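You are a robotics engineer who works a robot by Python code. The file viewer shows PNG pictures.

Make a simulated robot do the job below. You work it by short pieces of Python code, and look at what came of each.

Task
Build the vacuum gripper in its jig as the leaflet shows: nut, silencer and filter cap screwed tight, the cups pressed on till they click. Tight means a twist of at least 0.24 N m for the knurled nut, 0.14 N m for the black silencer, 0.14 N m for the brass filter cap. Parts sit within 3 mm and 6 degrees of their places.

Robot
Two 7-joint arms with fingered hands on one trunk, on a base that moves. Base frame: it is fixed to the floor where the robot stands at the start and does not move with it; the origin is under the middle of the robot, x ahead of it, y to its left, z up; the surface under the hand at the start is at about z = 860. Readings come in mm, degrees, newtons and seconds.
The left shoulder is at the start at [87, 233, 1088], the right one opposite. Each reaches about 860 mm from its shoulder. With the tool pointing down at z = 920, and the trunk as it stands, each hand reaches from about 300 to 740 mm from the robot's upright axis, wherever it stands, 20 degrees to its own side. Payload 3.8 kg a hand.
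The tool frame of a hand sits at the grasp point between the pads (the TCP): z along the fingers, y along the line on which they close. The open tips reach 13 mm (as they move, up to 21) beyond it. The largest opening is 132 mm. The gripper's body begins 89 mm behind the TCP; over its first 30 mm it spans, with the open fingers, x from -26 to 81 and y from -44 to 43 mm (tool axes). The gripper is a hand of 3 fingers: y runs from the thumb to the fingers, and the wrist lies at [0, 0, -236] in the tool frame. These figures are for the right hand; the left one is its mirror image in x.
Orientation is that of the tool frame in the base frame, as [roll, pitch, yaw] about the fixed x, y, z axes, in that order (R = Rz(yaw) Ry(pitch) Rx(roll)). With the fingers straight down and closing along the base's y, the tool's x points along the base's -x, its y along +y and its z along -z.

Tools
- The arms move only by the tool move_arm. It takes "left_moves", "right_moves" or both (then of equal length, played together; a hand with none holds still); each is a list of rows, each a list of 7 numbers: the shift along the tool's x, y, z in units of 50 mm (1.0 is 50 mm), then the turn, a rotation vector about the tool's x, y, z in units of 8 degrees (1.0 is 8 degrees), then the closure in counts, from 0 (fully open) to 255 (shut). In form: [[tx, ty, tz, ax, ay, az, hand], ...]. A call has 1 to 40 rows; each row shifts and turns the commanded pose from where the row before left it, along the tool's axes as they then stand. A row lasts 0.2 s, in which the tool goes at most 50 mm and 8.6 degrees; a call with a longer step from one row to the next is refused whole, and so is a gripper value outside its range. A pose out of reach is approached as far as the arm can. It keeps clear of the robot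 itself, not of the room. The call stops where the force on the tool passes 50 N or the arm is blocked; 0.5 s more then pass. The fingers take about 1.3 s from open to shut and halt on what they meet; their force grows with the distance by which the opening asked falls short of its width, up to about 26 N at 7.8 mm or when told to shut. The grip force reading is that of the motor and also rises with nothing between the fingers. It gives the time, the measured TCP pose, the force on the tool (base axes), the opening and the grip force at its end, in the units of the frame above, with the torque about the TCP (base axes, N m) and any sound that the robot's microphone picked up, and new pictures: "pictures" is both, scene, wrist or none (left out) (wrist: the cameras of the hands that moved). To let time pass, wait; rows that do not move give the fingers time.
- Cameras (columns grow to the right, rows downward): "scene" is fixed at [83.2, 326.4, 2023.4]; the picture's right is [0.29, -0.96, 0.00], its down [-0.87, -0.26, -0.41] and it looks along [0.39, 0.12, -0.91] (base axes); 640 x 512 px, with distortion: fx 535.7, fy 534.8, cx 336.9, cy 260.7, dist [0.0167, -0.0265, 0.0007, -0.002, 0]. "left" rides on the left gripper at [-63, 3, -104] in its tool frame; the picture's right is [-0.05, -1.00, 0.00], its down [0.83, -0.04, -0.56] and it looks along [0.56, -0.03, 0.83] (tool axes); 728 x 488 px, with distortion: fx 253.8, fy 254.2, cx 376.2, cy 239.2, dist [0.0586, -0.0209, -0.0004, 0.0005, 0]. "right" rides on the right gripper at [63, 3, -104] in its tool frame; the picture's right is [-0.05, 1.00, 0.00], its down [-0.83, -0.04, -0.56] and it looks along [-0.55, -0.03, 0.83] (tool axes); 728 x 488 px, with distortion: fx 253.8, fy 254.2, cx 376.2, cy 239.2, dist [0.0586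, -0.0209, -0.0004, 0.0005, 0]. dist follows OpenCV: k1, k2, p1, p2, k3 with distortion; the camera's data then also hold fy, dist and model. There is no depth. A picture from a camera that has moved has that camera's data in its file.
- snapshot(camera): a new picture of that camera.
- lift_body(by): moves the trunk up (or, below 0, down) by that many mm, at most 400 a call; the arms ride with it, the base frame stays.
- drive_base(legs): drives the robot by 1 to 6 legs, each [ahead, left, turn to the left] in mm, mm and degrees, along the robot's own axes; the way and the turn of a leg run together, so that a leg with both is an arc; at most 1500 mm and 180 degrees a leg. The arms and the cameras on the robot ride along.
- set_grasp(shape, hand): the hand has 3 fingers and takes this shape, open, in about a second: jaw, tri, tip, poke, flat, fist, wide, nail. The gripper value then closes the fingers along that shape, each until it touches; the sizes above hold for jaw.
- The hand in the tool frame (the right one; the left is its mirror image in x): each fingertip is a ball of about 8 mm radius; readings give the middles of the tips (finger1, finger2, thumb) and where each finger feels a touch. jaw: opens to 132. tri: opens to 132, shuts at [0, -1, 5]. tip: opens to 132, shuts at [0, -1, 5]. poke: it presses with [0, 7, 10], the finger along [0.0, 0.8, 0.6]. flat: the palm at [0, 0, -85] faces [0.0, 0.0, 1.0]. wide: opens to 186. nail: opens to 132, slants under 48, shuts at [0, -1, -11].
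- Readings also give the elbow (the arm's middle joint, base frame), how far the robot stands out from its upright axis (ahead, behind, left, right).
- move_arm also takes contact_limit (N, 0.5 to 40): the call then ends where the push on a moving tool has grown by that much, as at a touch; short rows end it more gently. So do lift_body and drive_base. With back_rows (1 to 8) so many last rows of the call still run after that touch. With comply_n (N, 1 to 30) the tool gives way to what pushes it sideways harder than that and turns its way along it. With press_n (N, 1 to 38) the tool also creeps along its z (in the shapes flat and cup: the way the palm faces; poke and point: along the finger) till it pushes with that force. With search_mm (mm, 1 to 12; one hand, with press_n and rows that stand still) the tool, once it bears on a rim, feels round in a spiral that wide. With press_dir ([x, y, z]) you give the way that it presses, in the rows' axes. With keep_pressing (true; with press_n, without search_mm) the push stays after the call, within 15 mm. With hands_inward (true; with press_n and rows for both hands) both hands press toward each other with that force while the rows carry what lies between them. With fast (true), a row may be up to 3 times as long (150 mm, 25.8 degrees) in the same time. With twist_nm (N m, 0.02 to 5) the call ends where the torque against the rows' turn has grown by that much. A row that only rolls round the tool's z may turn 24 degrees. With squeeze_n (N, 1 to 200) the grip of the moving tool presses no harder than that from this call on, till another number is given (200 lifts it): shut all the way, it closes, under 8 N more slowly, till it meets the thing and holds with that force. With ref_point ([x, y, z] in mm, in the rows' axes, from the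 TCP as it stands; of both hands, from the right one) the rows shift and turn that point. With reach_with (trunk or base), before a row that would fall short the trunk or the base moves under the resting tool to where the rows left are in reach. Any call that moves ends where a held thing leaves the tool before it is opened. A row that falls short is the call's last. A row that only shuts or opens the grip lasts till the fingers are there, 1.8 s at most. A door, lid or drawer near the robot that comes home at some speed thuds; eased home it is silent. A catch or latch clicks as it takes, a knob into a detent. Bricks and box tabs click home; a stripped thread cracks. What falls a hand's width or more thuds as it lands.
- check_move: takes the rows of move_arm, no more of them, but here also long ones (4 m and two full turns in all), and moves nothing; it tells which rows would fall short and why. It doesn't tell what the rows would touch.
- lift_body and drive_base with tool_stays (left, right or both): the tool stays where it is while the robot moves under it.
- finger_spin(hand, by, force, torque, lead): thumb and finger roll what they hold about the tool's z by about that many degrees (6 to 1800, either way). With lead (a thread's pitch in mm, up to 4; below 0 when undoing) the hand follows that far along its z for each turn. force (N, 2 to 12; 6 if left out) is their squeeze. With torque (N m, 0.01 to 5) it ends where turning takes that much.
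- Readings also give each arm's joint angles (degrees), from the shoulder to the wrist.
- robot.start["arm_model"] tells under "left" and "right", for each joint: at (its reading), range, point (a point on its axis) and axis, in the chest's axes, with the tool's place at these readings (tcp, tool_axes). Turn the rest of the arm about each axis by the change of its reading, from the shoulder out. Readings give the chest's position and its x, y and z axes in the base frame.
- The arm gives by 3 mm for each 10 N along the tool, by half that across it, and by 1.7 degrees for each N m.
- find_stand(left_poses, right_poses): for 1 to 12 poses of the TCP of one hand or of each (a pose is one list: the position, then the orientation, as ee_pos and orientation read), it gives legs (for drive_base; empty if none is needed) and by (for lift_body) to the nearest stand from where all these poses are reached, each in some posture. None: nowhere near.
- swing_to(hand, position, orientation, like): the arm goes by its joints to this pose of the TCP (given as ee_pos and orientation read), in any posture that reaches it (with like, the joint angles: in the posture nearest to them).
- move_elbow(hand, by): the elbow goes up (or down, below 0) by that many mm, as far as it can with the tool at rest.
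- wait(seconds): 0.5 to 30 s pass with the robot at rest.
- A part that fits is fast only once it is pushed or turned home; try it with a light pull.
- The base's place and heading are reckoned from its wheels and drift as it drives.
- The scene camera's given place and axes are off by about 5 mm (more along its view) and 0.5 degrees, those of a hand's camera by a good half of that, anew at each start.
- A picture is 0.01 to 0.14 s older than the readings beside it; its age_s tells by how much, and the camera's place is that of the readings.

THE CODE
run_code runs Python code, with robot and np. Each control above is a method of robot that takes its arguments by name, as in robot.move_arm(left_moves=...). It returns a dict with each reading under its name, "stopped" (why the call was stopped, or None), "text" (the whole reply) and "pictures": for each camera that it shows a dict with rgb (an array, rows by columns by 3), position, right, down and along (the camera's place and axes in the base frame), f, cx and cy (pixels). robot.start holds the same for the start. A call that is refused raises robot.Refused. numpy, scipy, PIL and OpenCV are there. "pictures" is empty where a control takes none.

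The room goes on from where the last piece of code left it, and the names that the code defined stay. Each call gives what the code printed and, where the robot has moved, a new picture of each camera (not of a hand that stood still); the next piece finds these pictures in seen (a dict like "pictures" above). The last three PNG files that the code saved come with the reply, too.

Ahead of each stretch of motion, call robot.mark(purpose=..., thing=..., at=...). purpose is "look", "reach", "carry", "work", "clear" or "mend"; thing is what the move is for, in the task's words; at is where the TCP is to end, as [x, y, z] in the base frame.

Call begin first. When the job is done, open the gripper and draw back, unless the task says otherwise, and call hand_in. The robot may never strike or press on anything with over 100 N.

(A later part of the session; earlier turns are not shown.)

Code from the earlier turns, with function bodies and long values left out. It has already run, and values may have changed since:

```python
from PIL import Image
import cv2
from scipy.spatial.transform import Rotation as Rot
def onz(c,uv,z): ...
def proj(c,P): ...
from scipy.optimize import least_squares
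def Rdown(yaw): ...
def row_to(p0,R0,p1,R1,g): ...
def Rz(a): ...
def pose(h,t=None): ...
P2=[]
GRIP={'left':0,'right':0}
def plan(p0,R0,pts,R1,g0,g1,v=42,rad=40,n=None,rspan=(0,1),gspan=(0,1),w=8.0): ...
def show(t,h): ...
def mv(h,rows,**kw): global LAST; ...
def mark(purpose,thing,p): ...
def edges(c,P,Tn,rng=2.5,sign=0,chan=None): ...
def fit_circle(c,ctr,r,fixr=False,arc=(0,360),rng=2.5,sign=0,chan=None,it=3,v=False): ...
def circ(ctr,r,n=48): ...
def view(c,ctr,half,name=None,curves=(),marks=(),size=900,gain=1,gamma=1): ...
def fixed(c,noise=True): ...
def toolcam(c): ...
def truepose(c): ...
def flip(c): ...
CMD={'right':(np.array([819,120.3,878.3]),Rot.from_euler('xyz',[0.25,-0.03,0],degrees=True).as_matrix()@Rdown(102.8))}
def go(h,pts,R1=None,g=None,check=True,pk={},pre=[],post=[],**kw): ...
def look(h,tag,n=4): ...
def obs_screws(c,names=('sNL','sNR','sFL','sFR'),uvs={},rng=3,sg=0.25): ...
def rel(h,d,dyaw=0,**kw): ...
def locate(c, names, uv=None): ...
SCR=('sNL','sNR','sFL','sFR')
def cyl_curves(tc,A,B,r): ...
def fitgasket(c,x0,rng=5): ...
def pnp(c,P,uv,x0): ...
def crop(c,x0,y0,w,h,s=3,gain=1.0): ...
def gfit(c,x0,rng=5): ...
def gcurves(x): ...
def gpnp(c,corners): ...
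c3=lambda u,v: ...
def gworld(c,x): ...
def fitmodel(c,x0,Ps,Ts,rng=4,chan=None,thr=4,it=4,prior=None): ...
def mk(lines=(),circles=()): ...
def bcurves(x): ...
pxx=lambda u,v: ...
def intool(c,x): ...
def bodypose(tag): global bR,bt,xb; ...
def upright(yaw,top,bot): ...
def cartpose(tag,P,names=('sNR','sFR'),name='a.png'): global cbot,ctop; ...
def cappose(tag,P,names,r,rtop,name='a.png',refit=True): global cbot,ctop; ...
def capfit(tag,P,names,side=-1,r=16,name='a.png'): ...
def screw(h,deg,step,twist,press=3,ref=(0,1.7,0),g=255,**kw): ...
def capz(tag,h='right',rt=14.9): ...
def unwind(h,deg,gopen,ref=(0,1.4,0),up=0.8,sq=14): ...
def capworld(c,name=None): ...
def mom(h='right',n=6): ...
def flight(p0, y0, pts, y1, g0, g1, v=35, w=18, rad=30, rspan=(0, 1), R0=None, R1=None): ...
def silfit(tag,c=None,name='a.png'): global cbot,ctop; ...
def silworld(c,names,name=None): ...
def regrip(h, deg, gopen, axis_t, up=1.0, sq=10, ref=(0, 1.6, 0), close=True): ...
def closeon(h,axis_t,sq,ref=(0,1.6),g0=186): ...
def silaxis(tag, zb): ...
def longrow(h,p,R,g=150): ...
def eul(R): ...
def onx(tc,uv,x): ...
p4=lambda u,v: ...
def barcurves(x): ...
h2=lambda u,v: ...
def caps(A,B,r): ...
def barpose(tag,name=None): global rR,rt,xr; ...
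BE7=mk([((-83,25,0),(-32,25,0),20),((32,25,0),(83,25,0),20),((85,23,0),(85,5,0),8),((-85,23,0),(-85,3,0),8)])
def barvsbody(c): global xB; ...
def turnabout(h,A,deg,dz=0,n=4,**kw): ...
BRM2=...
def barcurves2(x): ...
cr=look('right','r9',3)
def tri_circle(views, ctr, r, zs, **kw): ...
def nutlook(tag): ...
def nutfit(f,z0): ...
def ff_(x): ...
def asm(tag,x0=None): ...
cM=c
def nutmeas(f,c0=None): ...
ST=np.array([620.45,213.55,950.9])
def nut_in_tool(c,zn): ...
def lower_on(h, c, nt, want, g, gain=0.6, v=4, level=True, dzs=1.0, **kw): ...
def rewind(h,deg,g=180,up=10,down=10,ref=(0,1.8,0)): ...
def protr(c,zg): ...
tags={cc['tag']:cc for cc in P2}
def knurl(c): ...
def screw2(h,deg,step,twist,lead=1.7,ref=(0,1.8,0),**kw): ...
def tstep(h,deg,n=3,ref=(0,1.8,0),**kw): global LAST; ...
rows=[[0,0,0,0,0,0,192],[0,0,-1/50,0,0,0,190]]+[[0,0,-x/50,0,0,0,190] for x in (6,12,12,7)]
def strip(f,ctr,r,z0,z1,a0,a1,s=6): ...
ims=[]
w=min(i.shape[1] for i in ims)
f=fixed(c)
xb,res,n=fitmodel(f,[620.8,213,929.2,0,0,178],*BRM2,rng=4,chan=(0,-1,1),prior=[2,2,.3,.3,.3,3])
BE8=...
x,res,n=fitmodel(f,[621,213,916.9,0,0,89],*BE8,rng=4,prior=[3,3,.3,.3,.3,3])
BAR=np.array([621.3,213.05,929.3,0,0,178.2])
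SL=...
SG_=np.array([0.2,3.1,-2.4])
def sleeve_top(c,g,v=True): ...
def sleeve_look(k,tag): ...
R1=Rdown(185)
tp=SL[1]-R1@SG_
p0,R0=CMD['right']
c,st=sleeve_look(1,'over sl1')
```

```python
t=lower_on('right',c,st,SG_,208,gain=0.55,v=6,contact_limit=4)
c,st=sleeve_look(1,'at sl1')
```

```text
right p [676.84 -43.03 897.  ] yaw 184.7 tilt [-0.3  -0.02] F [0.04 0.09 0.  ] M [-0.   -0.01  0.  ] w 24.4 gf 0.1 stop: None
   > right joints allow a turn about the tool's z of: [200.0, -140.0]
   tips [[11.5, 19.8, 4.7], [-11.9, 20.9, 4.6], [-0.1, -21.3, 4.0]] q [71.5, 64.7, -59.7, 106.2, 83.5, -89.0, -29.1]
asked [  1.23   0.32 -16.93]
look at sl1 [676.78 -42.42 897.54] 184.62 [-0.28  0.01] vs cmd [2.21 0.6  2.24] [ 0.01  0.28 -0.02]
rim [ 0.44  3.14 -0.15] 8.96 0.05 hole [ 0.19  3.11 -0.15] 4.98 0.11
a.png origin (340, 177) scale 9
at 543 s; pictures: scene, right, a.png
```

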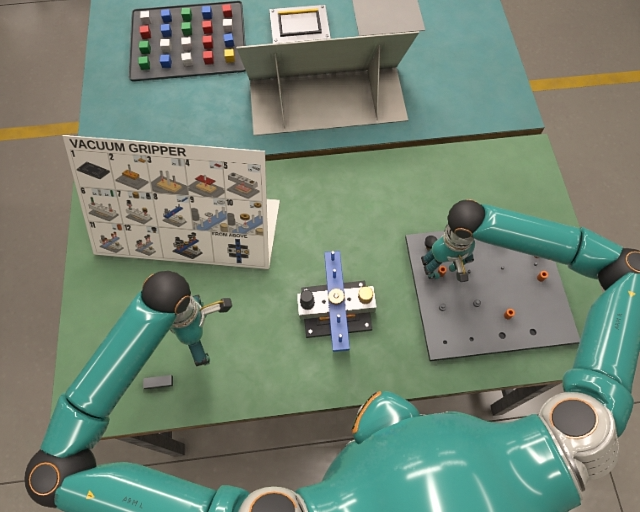

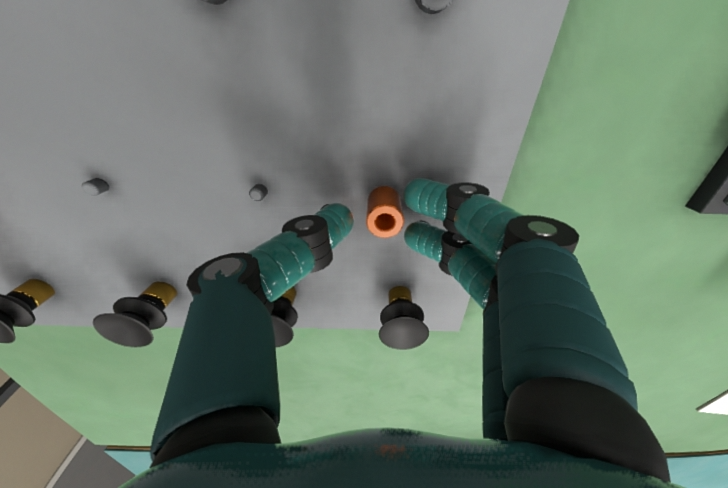

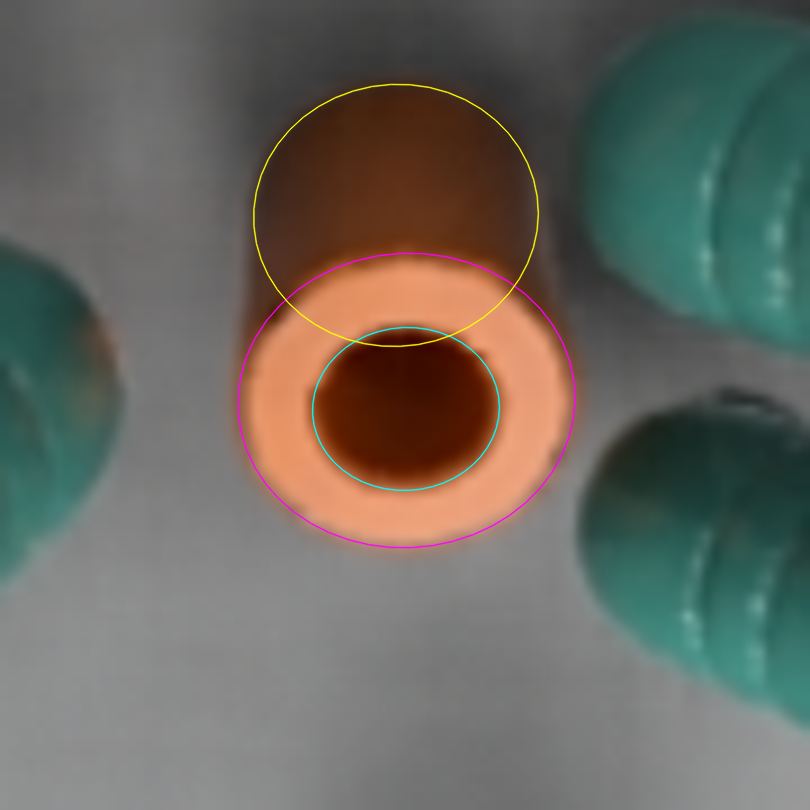

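```python
def close_sleeve(st,sq=7):
    d=np.array(st)-SG_; d[:2]=np.where(np.abs(d[:2])>0.5,d[:2]*0.5,0); d[2]=d[2]*0.7 if abs(d[2])>0.8 else 0
    p0,R0=CMD['right']
    t=mv('right',[[*map(float,d/50),0,0,0,215]]+[[0,0,0,0,0,0,g] for g in (222,230,240,255,255,255)],squeeze_n=sq); CMD['right']=(p0+R0@d,R0); return t
SM=mk(circles=[((0,0,0),8.9,20,(130,230)),((0,0,0),4.9,30),((0,0,-23.7),8.8,20,(-45,45))])
def sleeve_pose(c,z0):
    tf=flip(toolcam(c))
    o=fit_circle(tf,[0.2,-3.1,-z0],4.9,rng=3,it=4)
    x,res,n=fitmodel(tf,np.r_[o[0],0,0,0],*SM,rng=3,chan=(1,0,-1),thr=3,prior=[5,5,.3,3,8,.01])
    R=Rot.from_euler('xyz',x[3:],degrees=True).as_matrix(); top=x[:3]; bot=top+R@np.array([0,0,-23.7])
    view(tf,top,45,'a.png',curves=[circ((0,0,0),8.9)@R.T+top,circ((0,0,0),4.9)@R.T+top,circ((0,0,-23.7),8.8)@R.T+top],size=810)
    print('top',np.round(top*[1,-1,-1],2),'bot',np.round(bot*[1,-1,-1],2),'res %.2f'%res,n); return top*[1,-1,-1],bot*[1,-1,-1]
t=close_sleeve(st)
c=look('right','sl1 gripped',3); z0=truepose(c)[0][2]-897.7; top,bot=sleeve_pose(c,z0)
```

```text
right p [676.34 -42.92 895.1 ] yaw 184.7 tilt [-0.3  -0.02] F [ 0.62  0.16 -0.4 ] M [ 0.    0.01 -0.03] w 15.5 gf 6.9 stop: None
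   > right_touch: [[6.3, 8.9, 3.7], [-6.5, 7.6, 3.8], [1.0, -5.6, 1.6]]
   > right joints allow a turn about the tool's z of: [200.0, -140.0]
   tips [[11.4, 13.2, 4.3], [-12.6, 13.2, 4.1], [-0.1, -12.3, 1.7]] q [71.4, 64.7, -59.8, 106.2, 83.3, -88.8, -29.1]
look sl1 gripped [676.79 -42.23 895.49] 184.61 [-0.18 -0.01] vs cmd [2.22 0.78 1.76] [-0.01  0.18 -0.03]
a.png origin (341, 182) scale 9
top [-2.11  3.63 -0.87] bot [-1.38  2.72 22.8 ] res 0.19 66
at 545 s; pictures: scene, right, a.png
```

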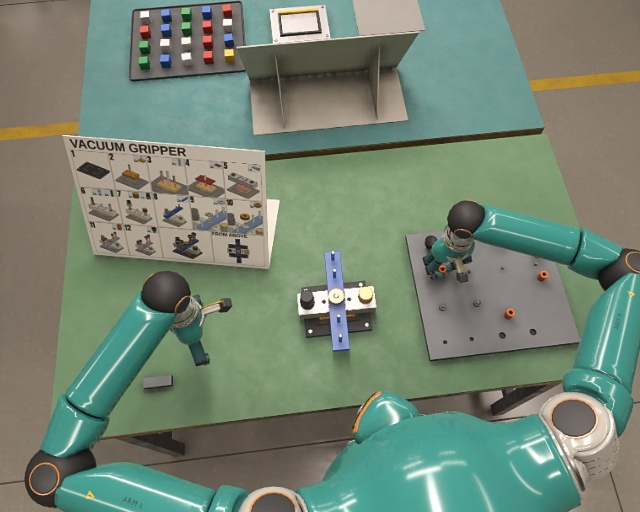

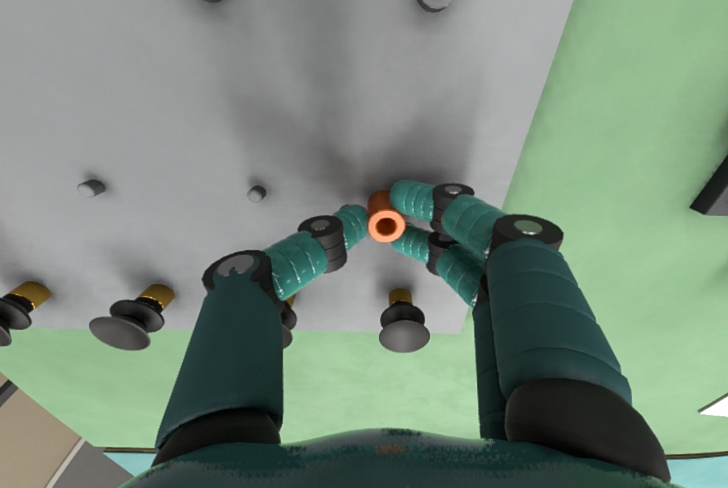

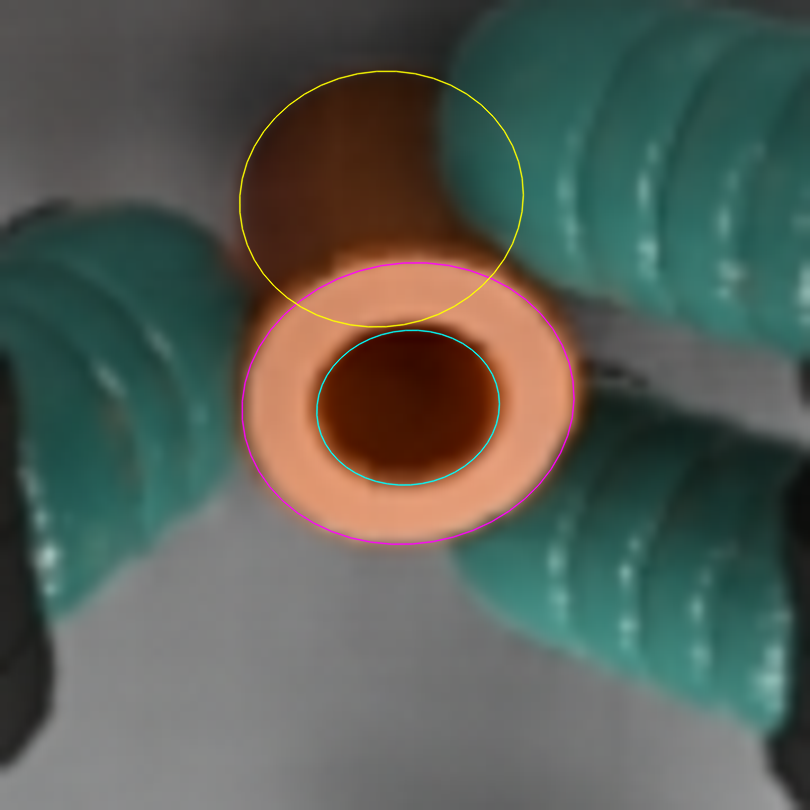

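```python
def stud(dd): return BAR[:3]+Rz(BAR[5]-180)@np.array([dd,0,33.9])
def carry(h,tq,R1,zf=1005,v=36,lift=(2,4,8),via=None,**kw):
    p0,R0=CMD[h]; pre=[[0,0,-x/50,0,0,0,GRIP[h]] for x in lift]; pm=p0+R0@np.array([0,0,-sum(lift)])
    pts=[np.array([pm[0],pm[1],pm[2]+0.65*(zf-pm[2])]),via if via is not None else np.array([tq[0],tq[1]-110,zf]),np.array([tq[0],tq[1],zf]) if zf-tq[2]>6 else None,tq]
    pts=[q for q in pts if q is not None]
    rows=pre+plan(pm,R0,pts,R1,GRIP[h],GRIP[h],v=v,rad=45,rspan=(0.1,0.85))
    ck=robot.check_move(**{h+'_moves':rows})['text']
    if not ck.startswith('every row'): print(ck); return
    t=mv(h,rows,**kw); CMD[h]=pose(h) if t['stopped'] else (np.array(tq,float),R1); return t
S=stud(96); R1=Rdown(180); tq=S-R1@np.array([-0.8,3.0,0]); tq[2]=1000
mark('carry','sleeve',[tq[0],tq[1],952])
t=carry('right',tq,R1,zf=1003)
c=look('right','sl1 over stud',3)
Image.fromarray(c['rgb']).resize((1456,976),Image.BICUBIC).save('b.png')
view(flip(toolcam(c)),[0,-3,-20],45,'a.png',size=900)
```

```text
right p [693.45  18.57 986.6 ] yaw 183.0 tilt [-0.01  0.1 ] F [-0.02  0.45  0.3 ] M [ 0.01 -0.01  0.03] w 0.3 gf 0.1 stop: stopped in row 9 (right hand): the held thing left the tool; the commanded pose is now the measured one
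   > right joints allow a turn about the tool's z of: [190.0, -140.0]
   > stopped in row 9 (right hand): the held thing left the tool; the commanded pose is now the measured one
   tips [[11.9, 10.0, 4.6], [-11.7, 7.9, 4.9], [-0.6, -8.4, 4.7]] q [84.1, 56.5, -57.0, 98.8, 89.5, -99.3, -23.7]
look sl1 over stud [693.45  19.46 986.46] 183.00 [-0.11  0.15] vs cmd [ 0.    0.89 -0.14] [0.05 0.1  0.  ]
a.png origin (338, 159) scale 10
at 547 s; pictures: scene, right, b.png, a.png
```

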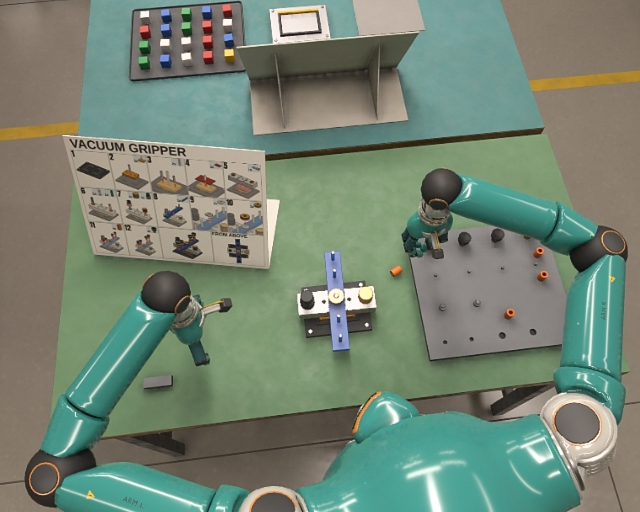

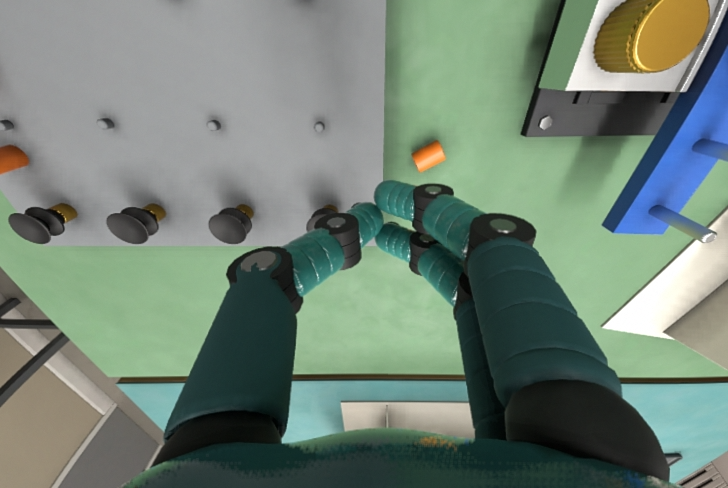

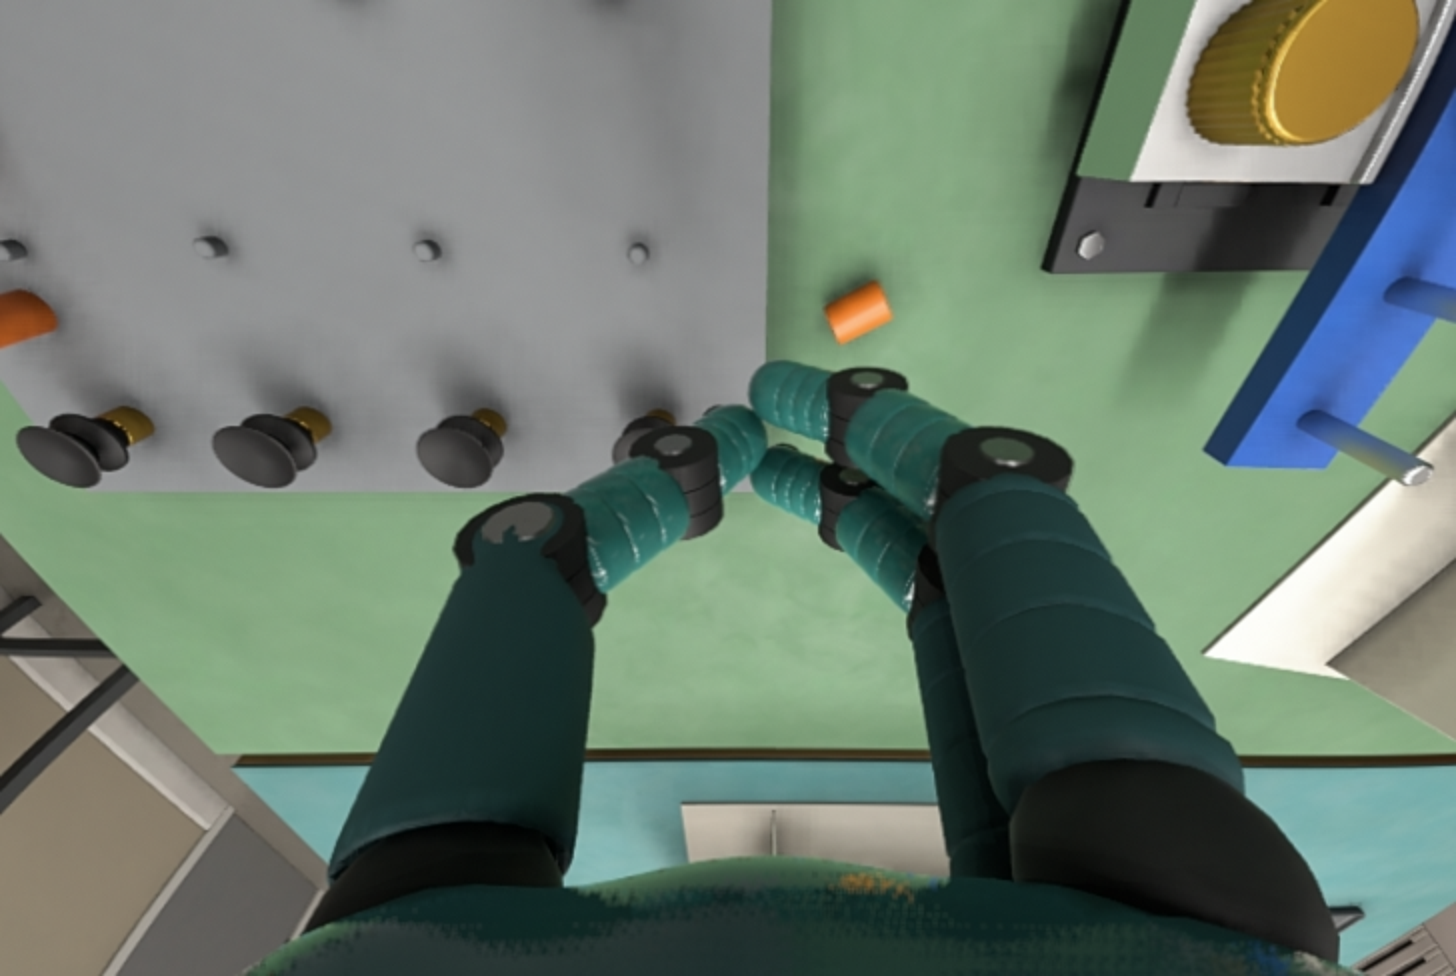

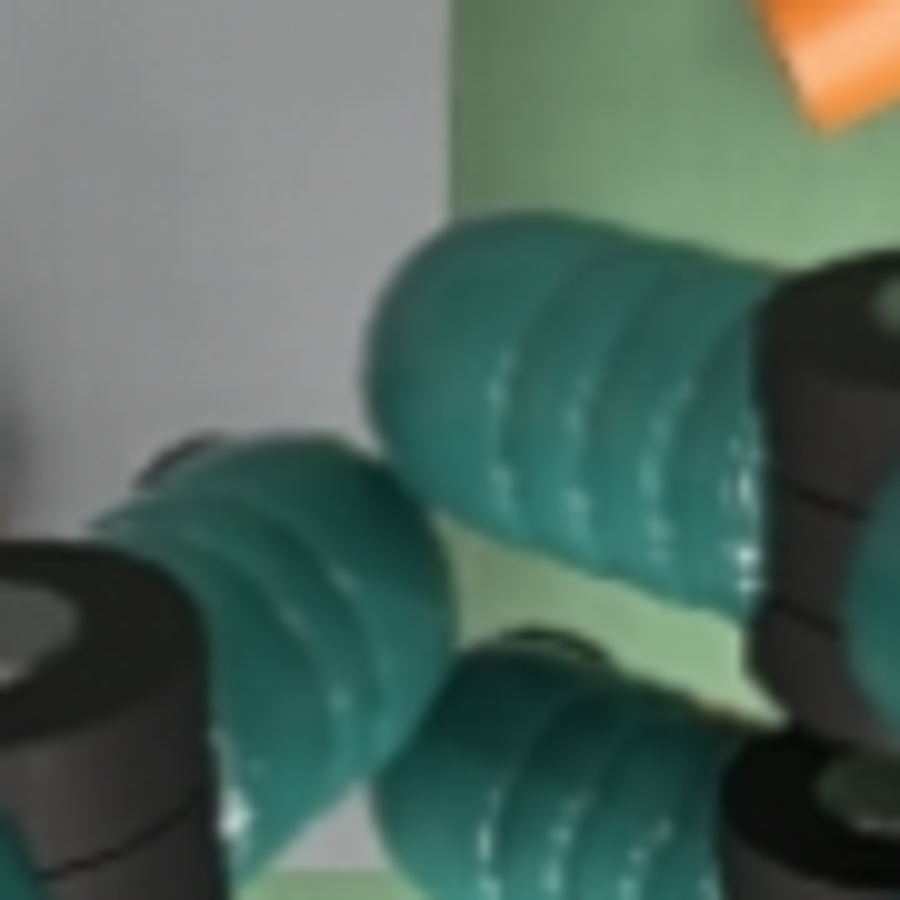

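```python
CMD['right']=pose('right'); cF=c
c2=look('right','sleeve lying',3)
def lying(c,g,az):
    f=fixed(c); I=c['rgb'].astype(float); m=((I[...,0]-I[...,2])>70)&((I[...,0]-I[...,1])>35)
    uv=proj(f,g); yy,xx=np.nonzero(m); k=np.hypot(xx-uv[0],yy-uv[1])<40; print('centroid',xx[k].mean(),yy[k].mean(),onz(f,[[xx[k].mean(),yy[k].mean()]],869))
for q in (cF,c2): lying(q,onz(fixed(q),[[428,156]],869),117)
ims=[crop(P2[i],290,140,180,150,4) for i in (31,32,34,35)]
Image.fromarray(np.vstack([np.hstack(ims[:2]),np.hstack(ims[2:])])).save('b.png')
view(fixed(c2),[428,156],35,'a.png',size=840)
for i in (30,31,32,34,35,36,38,42): print(i,P2[i]['tag'],np.round(P2[i]['p'],1),np.round(P2[i]['R'][:,2],2),np.round(P2[i]['R'][:,0],2))
```

```text
look sleeve lying [693.45  19.46 986.46] 183.00 [-0.11  0.15] vs cmd [ 0.    0.89 -0.14] [0.05 0.1  0.  ]
centroid 428.8497576736672 156.0242326332795 [694.56  64.14 869.  ]
centroid 428.44570502431117 156.22204213938411 [694.72  63.81 869.  ]
a.png origin (393, 121) scale 12
30 nails down [ 557.1 -100.8  875.3] [ 0. -0. -1.] [-0.99  0.15 -0.  ]
31 nails on tray [ 556.3 -101.8  871. ] [ 0. -0. -1.] [-0.99  0.15 -0.  ]
32 pin gripped [ 556.4 -100.1  871.4] [ 0. -0. -1.] [-0.99  0.15 -0.  ]
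34 pin lifted [ 555.5 -100.1  887.6] [ 0. -0. -1.] [-0.99  0.15 -0.  ]
35 pin upright [609.8 255.4 931. ] [ 0.49 -0.87 -0.09] [ 0.08  0.15 -0.99]
36 pin over hole [623.8 235.1 909.3] [ 0.49 -0.86 -0.09] [ 0.08  0.15 -0.99]
38 pin at mouth [621.6 237.3 905.6] [ 0.49 -0.86 -0.09] [ 0.08  0.15 -0.99]
42 pin tip in [621.3 236.6 901.3] [ 0.49 -0.87 -0.09] [ 0.08  0.15 -0.99]
at 547 s; pictures: b.png, a.png
```

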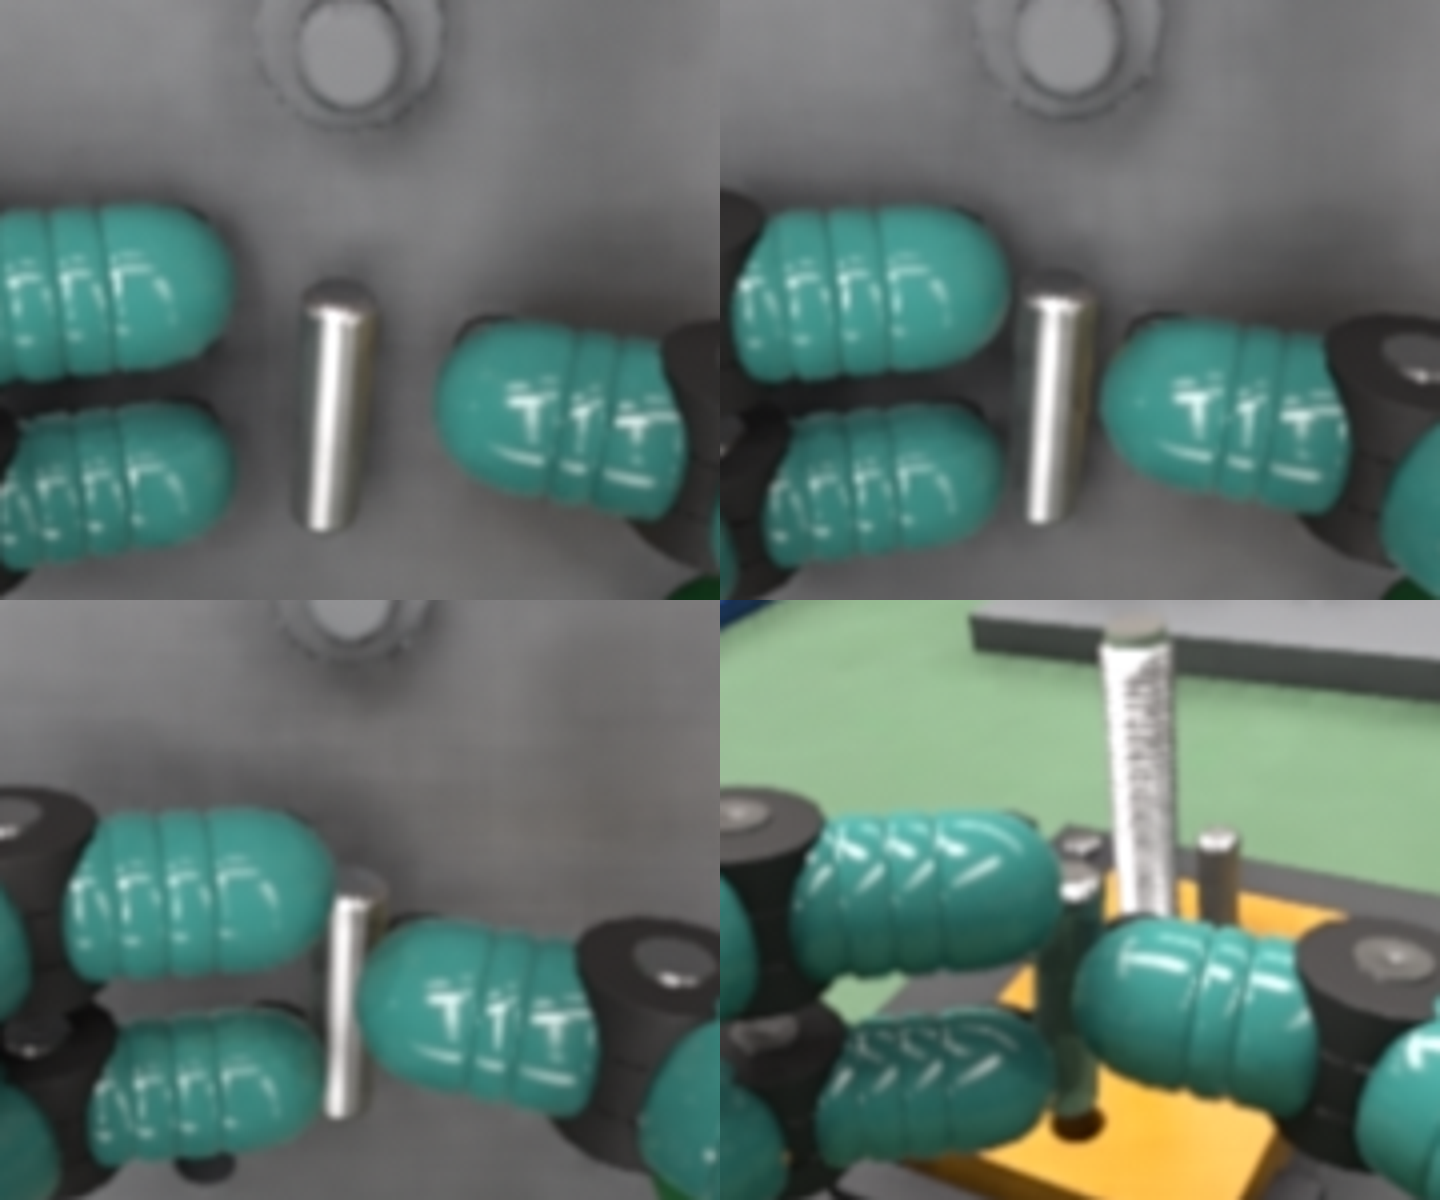

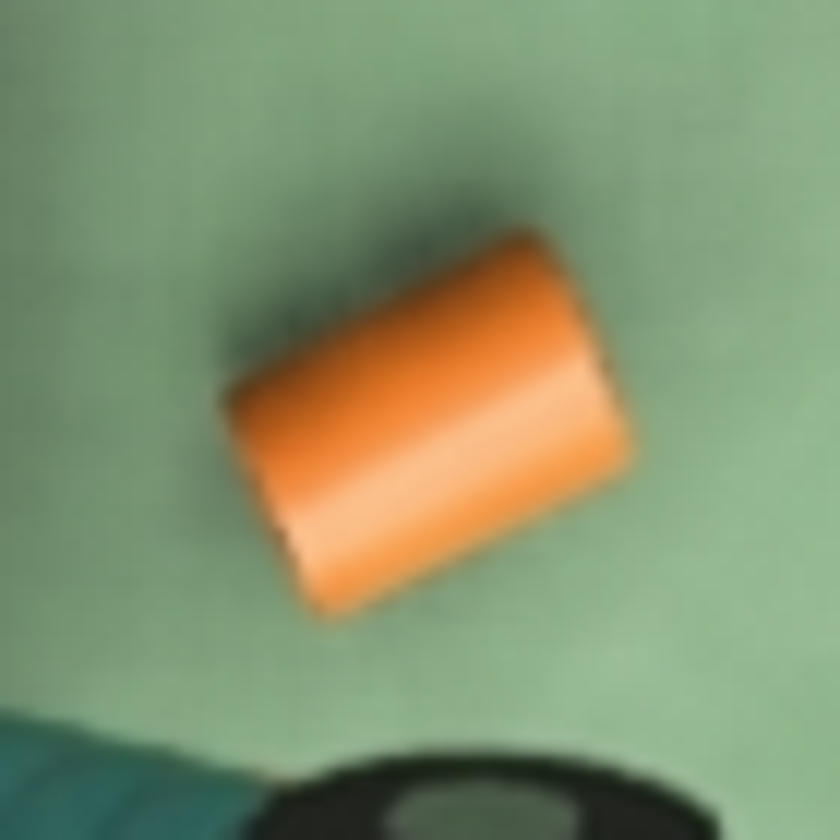

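```python
f=fixed(c2)
LM=mk(lines=[((-11,9,0),(11,9,0),14),((-11,-9,0),(11,-9,0),14),((12,-7,0),(12,7,0),8),((-12,-7,0),(-12,7,0),8)])
x,res,n=fitmodel(f,[694.7,63.8,869,0,0,120],*LM,rng=3,chan=(1,-0.7,-0.3),prior=[5,5,.05,.05,.05,10]); print(x,res,n)
LS=x.copy()
def Rside(az,lean=0):
    z=np.array([np.cos(np.radians(az))*np.cos(np.radians(lean)),np.sin(np.radians(az))*np.cos(np.radians(lean)),-np.sin(np.radians(lean))])
    y=np.array([np.sin(np.radians(az)),-np.cos(np.radians(az)),0]); return np.c_[np.cross(y,z),y,z]
az=LS[5]
p0,R0=CMD['right']
def chain(keys):
    rows=[];p,R=p0,R0
    for pn,Rn in keys:
        rows.append([float(v) for v in row_to(p,R,np.array(pn,float),Rn,200)]); p,R=np.array(pn,float),Rn
    return rows
for nm,S,a in (('far',stud(96),120),('far112',stud(96),112),('near',stud(-96),60)):
    Rs=Rside(a); tp=S+Rs@np.array([0,0,8.5])
    keys=[([LS[0],LS[1],900],Rdown(az)),([LS[0],LS[1],863],Rdown(az)),([LS[0],LS[1],920],Rdown(az)),([LS[0]+10,LS[1]+40,985],Rside((a+az)/2,45)),(tp+[0,0,35],Rs),(tp+[0,0,-5],Rs)]
    print(nm,robot.check_move(right_moves=chain(keys))['text'][:600]); print()
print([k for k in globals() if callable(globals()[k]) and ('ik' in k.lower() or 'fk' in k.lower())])
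```

```text
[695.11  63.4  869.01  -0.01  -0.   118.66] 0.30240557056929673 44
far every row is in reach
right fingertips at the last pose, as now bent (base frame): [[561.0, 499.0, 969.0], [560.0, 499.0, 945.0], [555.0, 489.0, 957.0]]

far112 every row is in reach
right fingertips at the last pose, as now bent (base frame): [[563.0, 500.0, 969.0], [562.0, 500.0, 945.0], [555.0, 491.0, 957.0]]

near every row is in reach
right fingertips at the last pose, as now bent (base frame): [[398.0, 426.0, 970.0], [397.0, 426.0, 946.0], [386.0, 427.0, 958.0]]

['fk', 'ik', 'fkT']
at 547 s; pictures: scene
```

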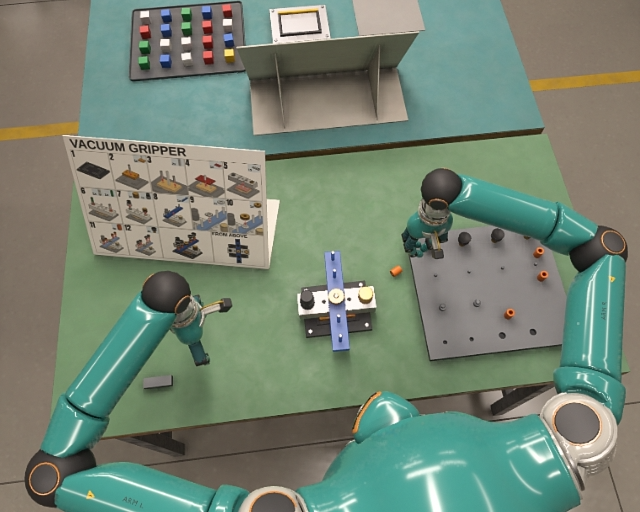

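```python
mark('mend','sleeve',[LS[0],LS[1],867])
t=robot.set_grasp(shape='nail',hand='right'); LAST=t; GRIP['right']=0; CMD['right']=pose('right')
R1=Rdown(LS[5]); tp=np.array([LS[0],LS[1],890.])-R1@np.array([0,-0.5,0])
t=go('right',[tp+[0,0,50],tp],R1,g=196,pk=dict(v=22,rad=35,gspan=(0,0.7),rspan=(0,0.8)))
c=look('right','over lying sleeve',3)
def lying_tool(c,zc=869.0):
    tf=flip(toolcam(c)); p,R=truepose(c); g=R.T@(np.array([LS[0],LS[1],zc])-p)*[1,-1,-1]
    return tf,g
tf,g=lying_tool(c)
view(tf,g,60,'a.png',curves=[cyl_curves(tf,g-[11.9,0,0],g+[11.9,0,0],9)],size=960)
```

```text
right p [694.63  64.85 891.5 ] yaw 118.9 tilt [-0.04 -0.14] F [-0.41  0.07  0.4 ] M [0.01 0.01 0.02] w 31.8 gf 0.0 stop: None
   > right joints allow a turn about the tool's z of: [140.0, -210.0]
   tips [[12.0, 22.6, -10.8], [-11.8, 23.7, -10.8], [-0.1, -23.9, -13.1]] q [78.0, 46.5, -61.5, 93.9, 79.2, -92.7, 42.1]
look over lying sleeve [694.95  64.48 891.71] 118.85 [-0.05 -0.11] vs cmd [-0.6   0.84  1.71] [-0.11  0.05  0.19]
a.png origin (317, 144) scale 8
at 551 s; pictures: scene, right, a.png
```

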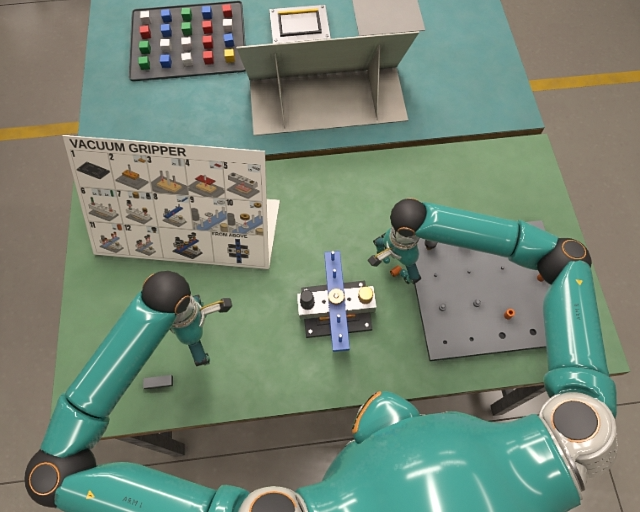

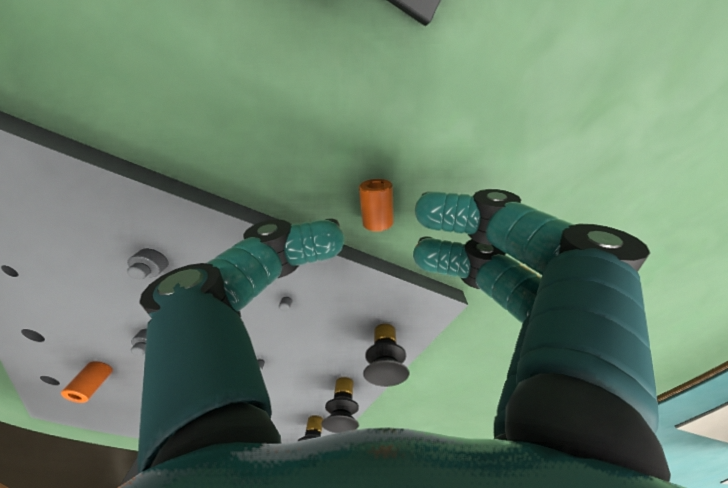

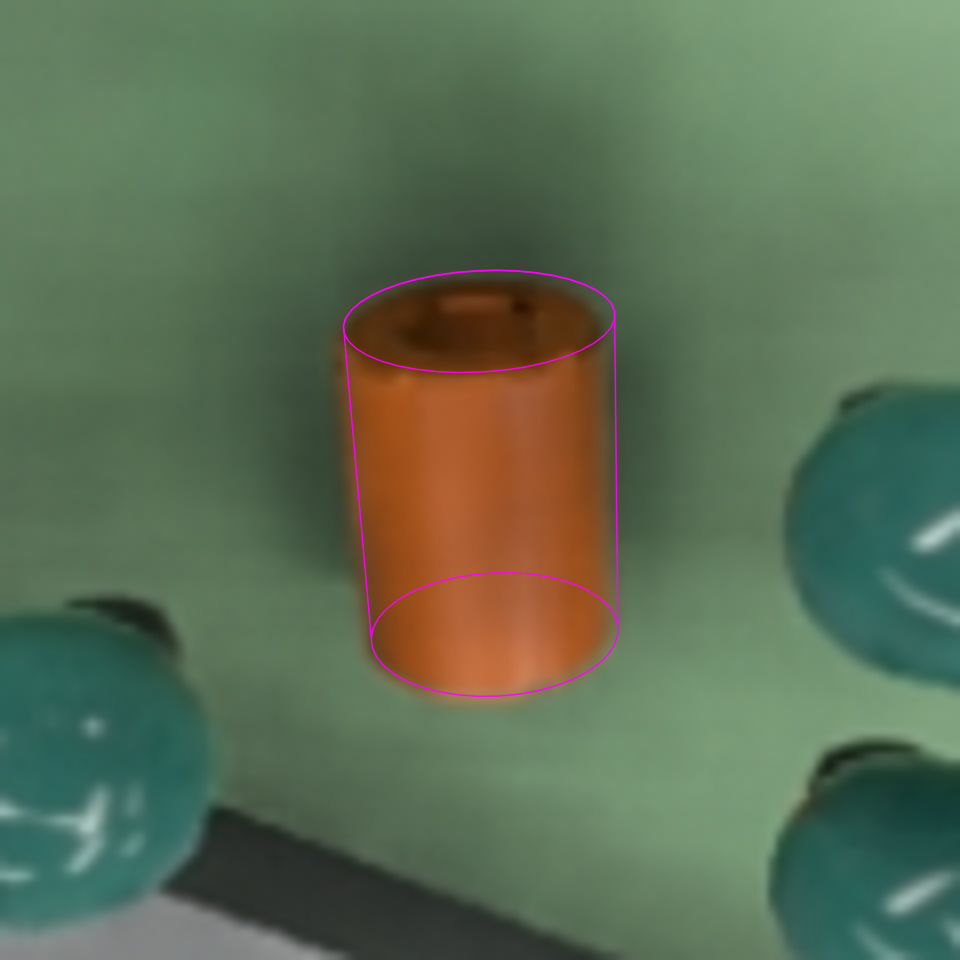

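```python
def cyl_model(tf,ctr,d,r=8.95,hl=11.9,ends=('near','far'),sides=(1,-1),t=(-0.85,0.85)):
    d=np.array(d,float); d/=np.linalg.norm(d); v=tf['position']-ctr; v_=v-(v@d)*d; D_=np.linalg.norm(v_); e2=v_/D_; e1=np.cross(d,e2)
    ca=r/D_; sa=np.sqrt(1-ca*ca); Ps=[];Ts=[]
    for sg in sides:
        for u in np.linspace(*t,12): Ps.append(ctr+u*hl*d+r*(sg*sa*e1+ca*e2)); Ts.append(d)
    sn=np.sign(v@d)
    for en in ends:
        c0=ctr+(sn if en=='near' else -sn)*hl*d; sg=-1 if en=='near' else 1
        for a in np.radians(np.linspace(-55,55,14)): Ps.append(c0+r*(np.sin(a)*e1+sg*np.cos(a)*e2)); Ts.append(np.cos(a)*e1-sg*np.sin(a)*e2)
    return np.array(Ps),np.array(Ts)
def cyl_fit(tf,ctr,d,prior,rng=3,chan=(1,-0.8,-0.2),mask=None,**kw):
    ctr=np.array(ctr,float); d=np.array(d,float)/np.linalg.norm(d); x=np.zeros(6)
    def mod(x): return cyl_model(tf,ctr+x[:3],Rot.from_rotvec(np.radians(x[3:])).apply(d),**kw)
    for k in range(4):
        P,Tn=mod(x); e,s_,n=edges(tf,P,Tn,rng if k==0 else 1.5,chan=chan); ok=s_>0.3*np.percentile(s_,70)
        if mask is not None: ok&=mask(P)
        s=least_squares(lambda y:np.r_[((proj(tf,mod(y)[0])-e)*n).sum(1)[ok],y/np.array(prior)*.3],x,loss='cauchy',f_scale=0.4); x=s.x
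    return ctr+x[:3],Rot.from_rotvec(np.radians(x[3:])).apply(d),np.median(np.abs(s.fun[:-6])),ok.sum()
o=cyl_fit(tf,g,[1,0,0],[5,5,.05,.05,.05,10]); print(g,o)
nt=o[0]*[1,-1,-1]
t=lower_on('right',c,nt,[0,-0.4,-8.6],199,gain=0.6,v=8,contact_limit=3)
c=look('right','at lying sleeve',3); tf,g=lying_tool(c)
o=cyl_fit(tf,g,[1,0,0],[5,5,.05,.05,.05,10]); print(g,o)
view(tf,g,60,'a.png',curves=[cyl_curves(tf,o[0]-11.9*o[1],o[0]+11.9*o[1],9)],size=960)
```

```text
[ -1.     0.35 -22.71] (array([ -2.49,   0.97, -24.86]), array([1.  , 0.01, 0.  ]), np.float64(0.10818953467561128), np.int64(52))
right p [697.49  63.9  858.5 ] yaw 118.9 tilt [-0.04 -0.14] F [-0.35  0.93 -0.1 ] M [0.01 0.01 0.  ] w 28.4 gf 0.0 stop: None
   > right joints allow a turn about the tool's z of: [140.0, -210.0]
   tips [[12.0, 21.7, -10.8], [-12.1, 22.8, -11.4], [0.1, -22.8, -12.0]] q [75.2, 45.3, -63.0, 92.2, 76.4, -89.8, 40.9]
asked [  0.41  -1.5  -33.46]
look at lying sleeve [696.84  63.58 858.05] 118.91 [-0.08 -0.12] vs cmd [ 1.48  0.6  -0.2 ] [-0.12  0.08  0.06]
[ 0.67  1.63 10.94] (array([-1.11,  1.46,  9.09]), array([1.  , 0.01, 0.  ]), np.float64(0.1005472823036689), np.int64(52))
a.png origin (315, 174) scale 8
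at 553 s; pictures: scene, right, a.png
```

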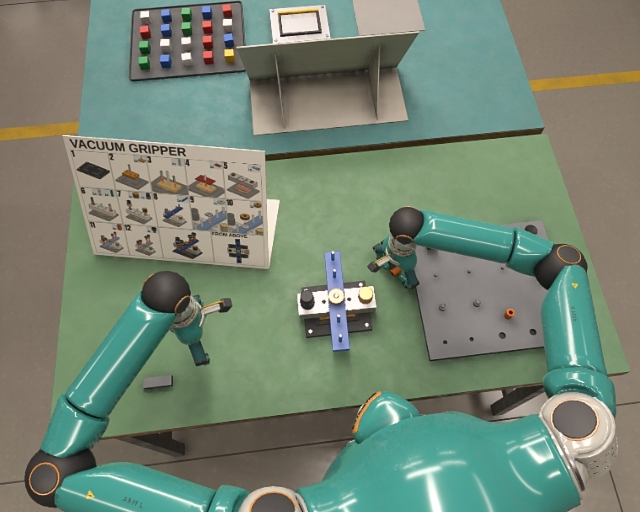

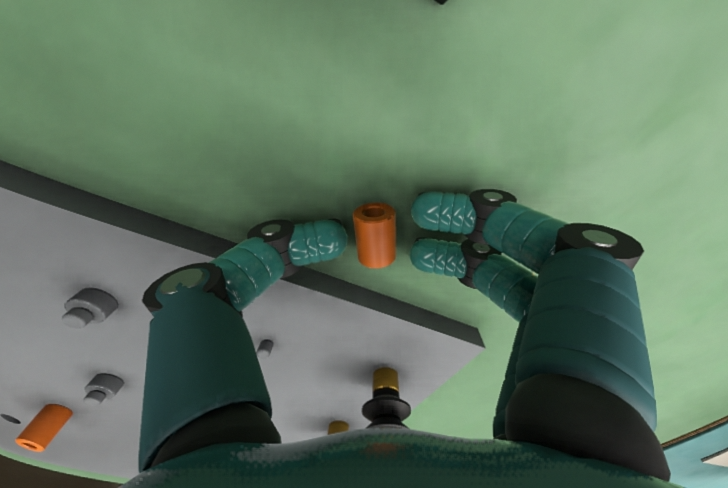

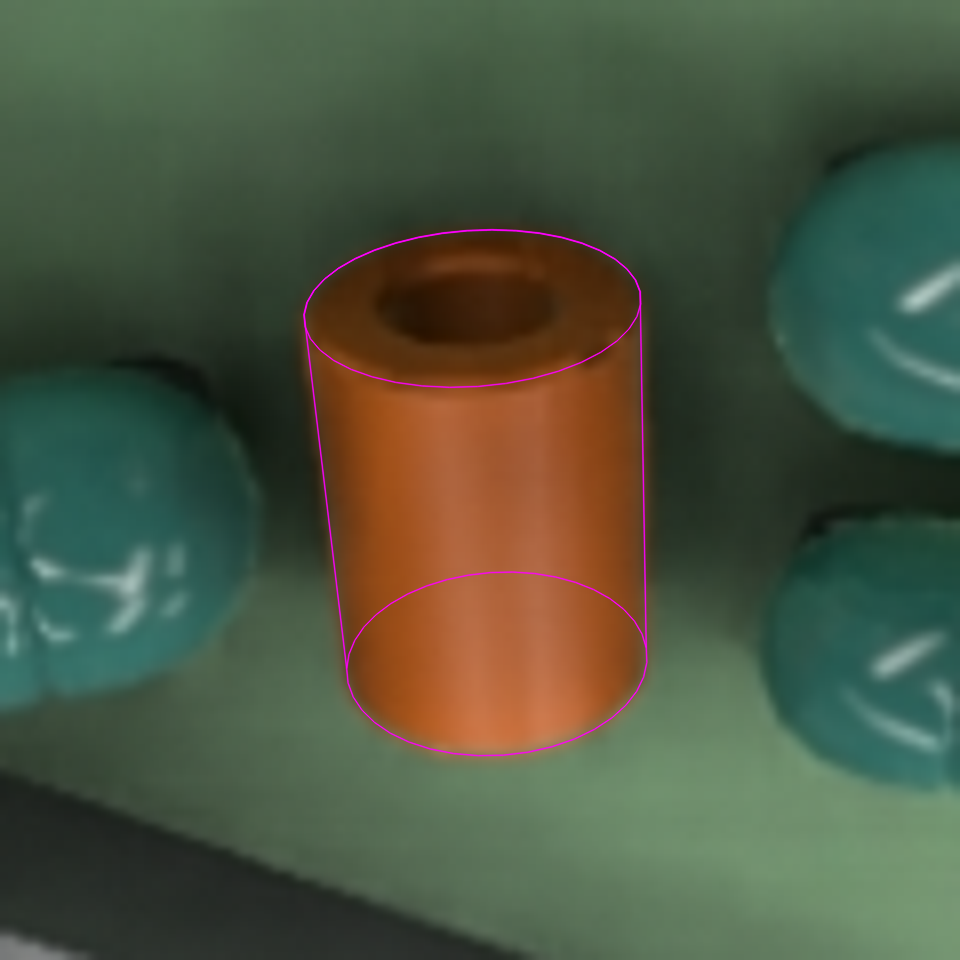

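```python
def cyl_fit(tf,ctr,d,prior,rng=3,chan=(1,-0.8,-0.2),mask=None,**kw):
    ctr=np.array(ctr,float); d=np.array(d,float)/np.linalg.norm(d); x=np.zeros(6)
    def mod(x): return cyl_model(tf,ctr+x[:3],Rot.from_rotvec(np.radians(x[3:])).apply(d),**kw)
    def rho(r): return np.sign(r)*0.4*np.sqrt(np.log1p((r/0.4)**2))
    for k in range(4):
        P,Tn=mod(x); e,s_,n=edges(tf,P,Tn,rng if k==0 else 1.5,chan=chan); ok=s_>0.3*np.percentile(s_,70)
        if mask is not None: ok&=mask(P)
        s=least_squares(lambda y:np.r_[rho(((proj(tf,mod(y)[0])-e)*n).sum(1)[ok]),y/np.array(prior)*.3],x); x=s.x
    return ctr+x[:3],Rot.from_rotvec(np.radians(x[3:])).apply(d),np.median(np.abs(s.fun[:-6])),ok.sum()
print(cyl_fit(tf,g,[1,0,0],[5,5,.02,.05,.05,10],r=8.8,hl=11.8))
p0,R0=CMD['right']; d=np.array([0,-0.8,-0.9])
t=mv('right',[[*map(float,d/50),0,0,0,206]]+[[0,0,0,0,0,0,g_] for g_ in (213,220,228,240,255,255,255)],squeeze_n=4); CMD['right']=(p0+R0@d,R0)
ca=look('right','lying gripped',2)
t=rel('right',[0,0,11],pk=dict(v=5))
cb=look('right','lying lifted',2)
t=robot.wait(seconds=1.5); LAST=t; show(t,'right')
cc=look('right','lying lifted 2',2)
Image.fromarray(np.hstack([view(flip(toolcam(q)),[0,0,9],40,size=480) for q in (ca,cb,cc)])).save('a.png')
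for q in (ca,cb,cc): print(cyl_fit(flip(toolcam(q)),[0,0,9],[1,0,0],[5,5,3,.05,2,10],r=8.8,hl=11.8))
```

```text
(array([ 0.02,  1.4 , 10.94]), array([1.  , 0.01, 0.  ]), np.float64(0.23149679071035215), np.int64(52))
right p [695.22  62.51 858.8 ] yaw 118.9 tilt [-0.04 -0.14] F [ 0.32  0.95 -0.1 ] M [0.   0.01 0.01] w 15.3 gf 4.5 stop: None
   > right_touch: [[12.3, 8.3, -11.0], [-11.8, 8.5, -11.6], [-0.6, -9.4, -11.7]]
   > right joints allow a turn about the tool's z of: [140.0, -210.0]
   tips [[11.6, 15.1, -11.2], [-11.6, 15.3, -10.7], [-0.4, -15.9, -12.9]] q [75.2, 45.5, -62.9, 92.7, 76.4, -89.9, 41.2]
look lying gripped [695.08  62.66 858.45] 118.92 [-0.03 -0.1 ] vs cmd [ 0.42  0.07 -0.7 ] [-0.1   0.03  0.07]
right p [695.06  63.13 870.  ] yaw 118.9 tilt [ 0.05 -0.09] F [-0.22 -0.01  0.  ] M [ 0.05 -0.    0.01] w 15.3 gf 3.9 stop: None
   > right_touch: [[12.3, 8.1, -10.8], [-12.0, 8.2, -11.1], [-0.6, -8.3, -11.8]]
   > right joints allow a turn about the tool's z of: [140.0, -210.0]
   tips [[11.6, 15.1, -11.2], [-11.6, 15.3, -10.7], [-0.4, -15.9, -12.9]] q [75.9, 45.9, -62.3, 93.3, 77.2, -90.9, 41.6]
look lying lifted [695.29  63.26 869.83] 118.91 [ 0.07 -0.07] vs cmd [ 0.63  0.67 -0.32] [-0.07 -0.07  0.06]
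right p [694.89  62.99 869.7 ] yaw 118.9 tilt [-0.04 -0.14] F [ 0.06 -0.36 -0.6 ] M [-0.01  0.02 -0.02] w 15.3 gf 3.9 stop: None
   > right_touch: [[11.7, 8.1, -11.9], [-12.3, 7.2, -11.1], [-0.1, -8.5, -12.2]]
   tips [[11.6, 15.1, -11.2], [-11.6, 15.3, -10.7], [-0.4, -15.9, -12.9]] q [75.9, 45.9, -62.3, 93.3, 77.3, -91.0, 41.5]
look lying lifted 2 [695.09  63.14 869.53] 118.92 [ 0.   -0.11] vs cmd [ 0.43  0.55 -0.62] [-0.11 -0.    0.06]
(array([-0.6 ,  0.22,  9.77]), array([1.  , 0.01, 0.03]), np.float64(0.10666659795993598), np.int64(48))
(array([-0.56,  0.24,  9.84]), array([1.  , 0.01, 0.03]), np.float64(0.10031418550635939), np.int64(49))
(array([-0.57,  0.23,  9.83]), array([1.  , 0.  , 0.03]), np.float64(0.10435871076493702), np.int64(48))
at 558 s; pictures: scene, right, a.png
```

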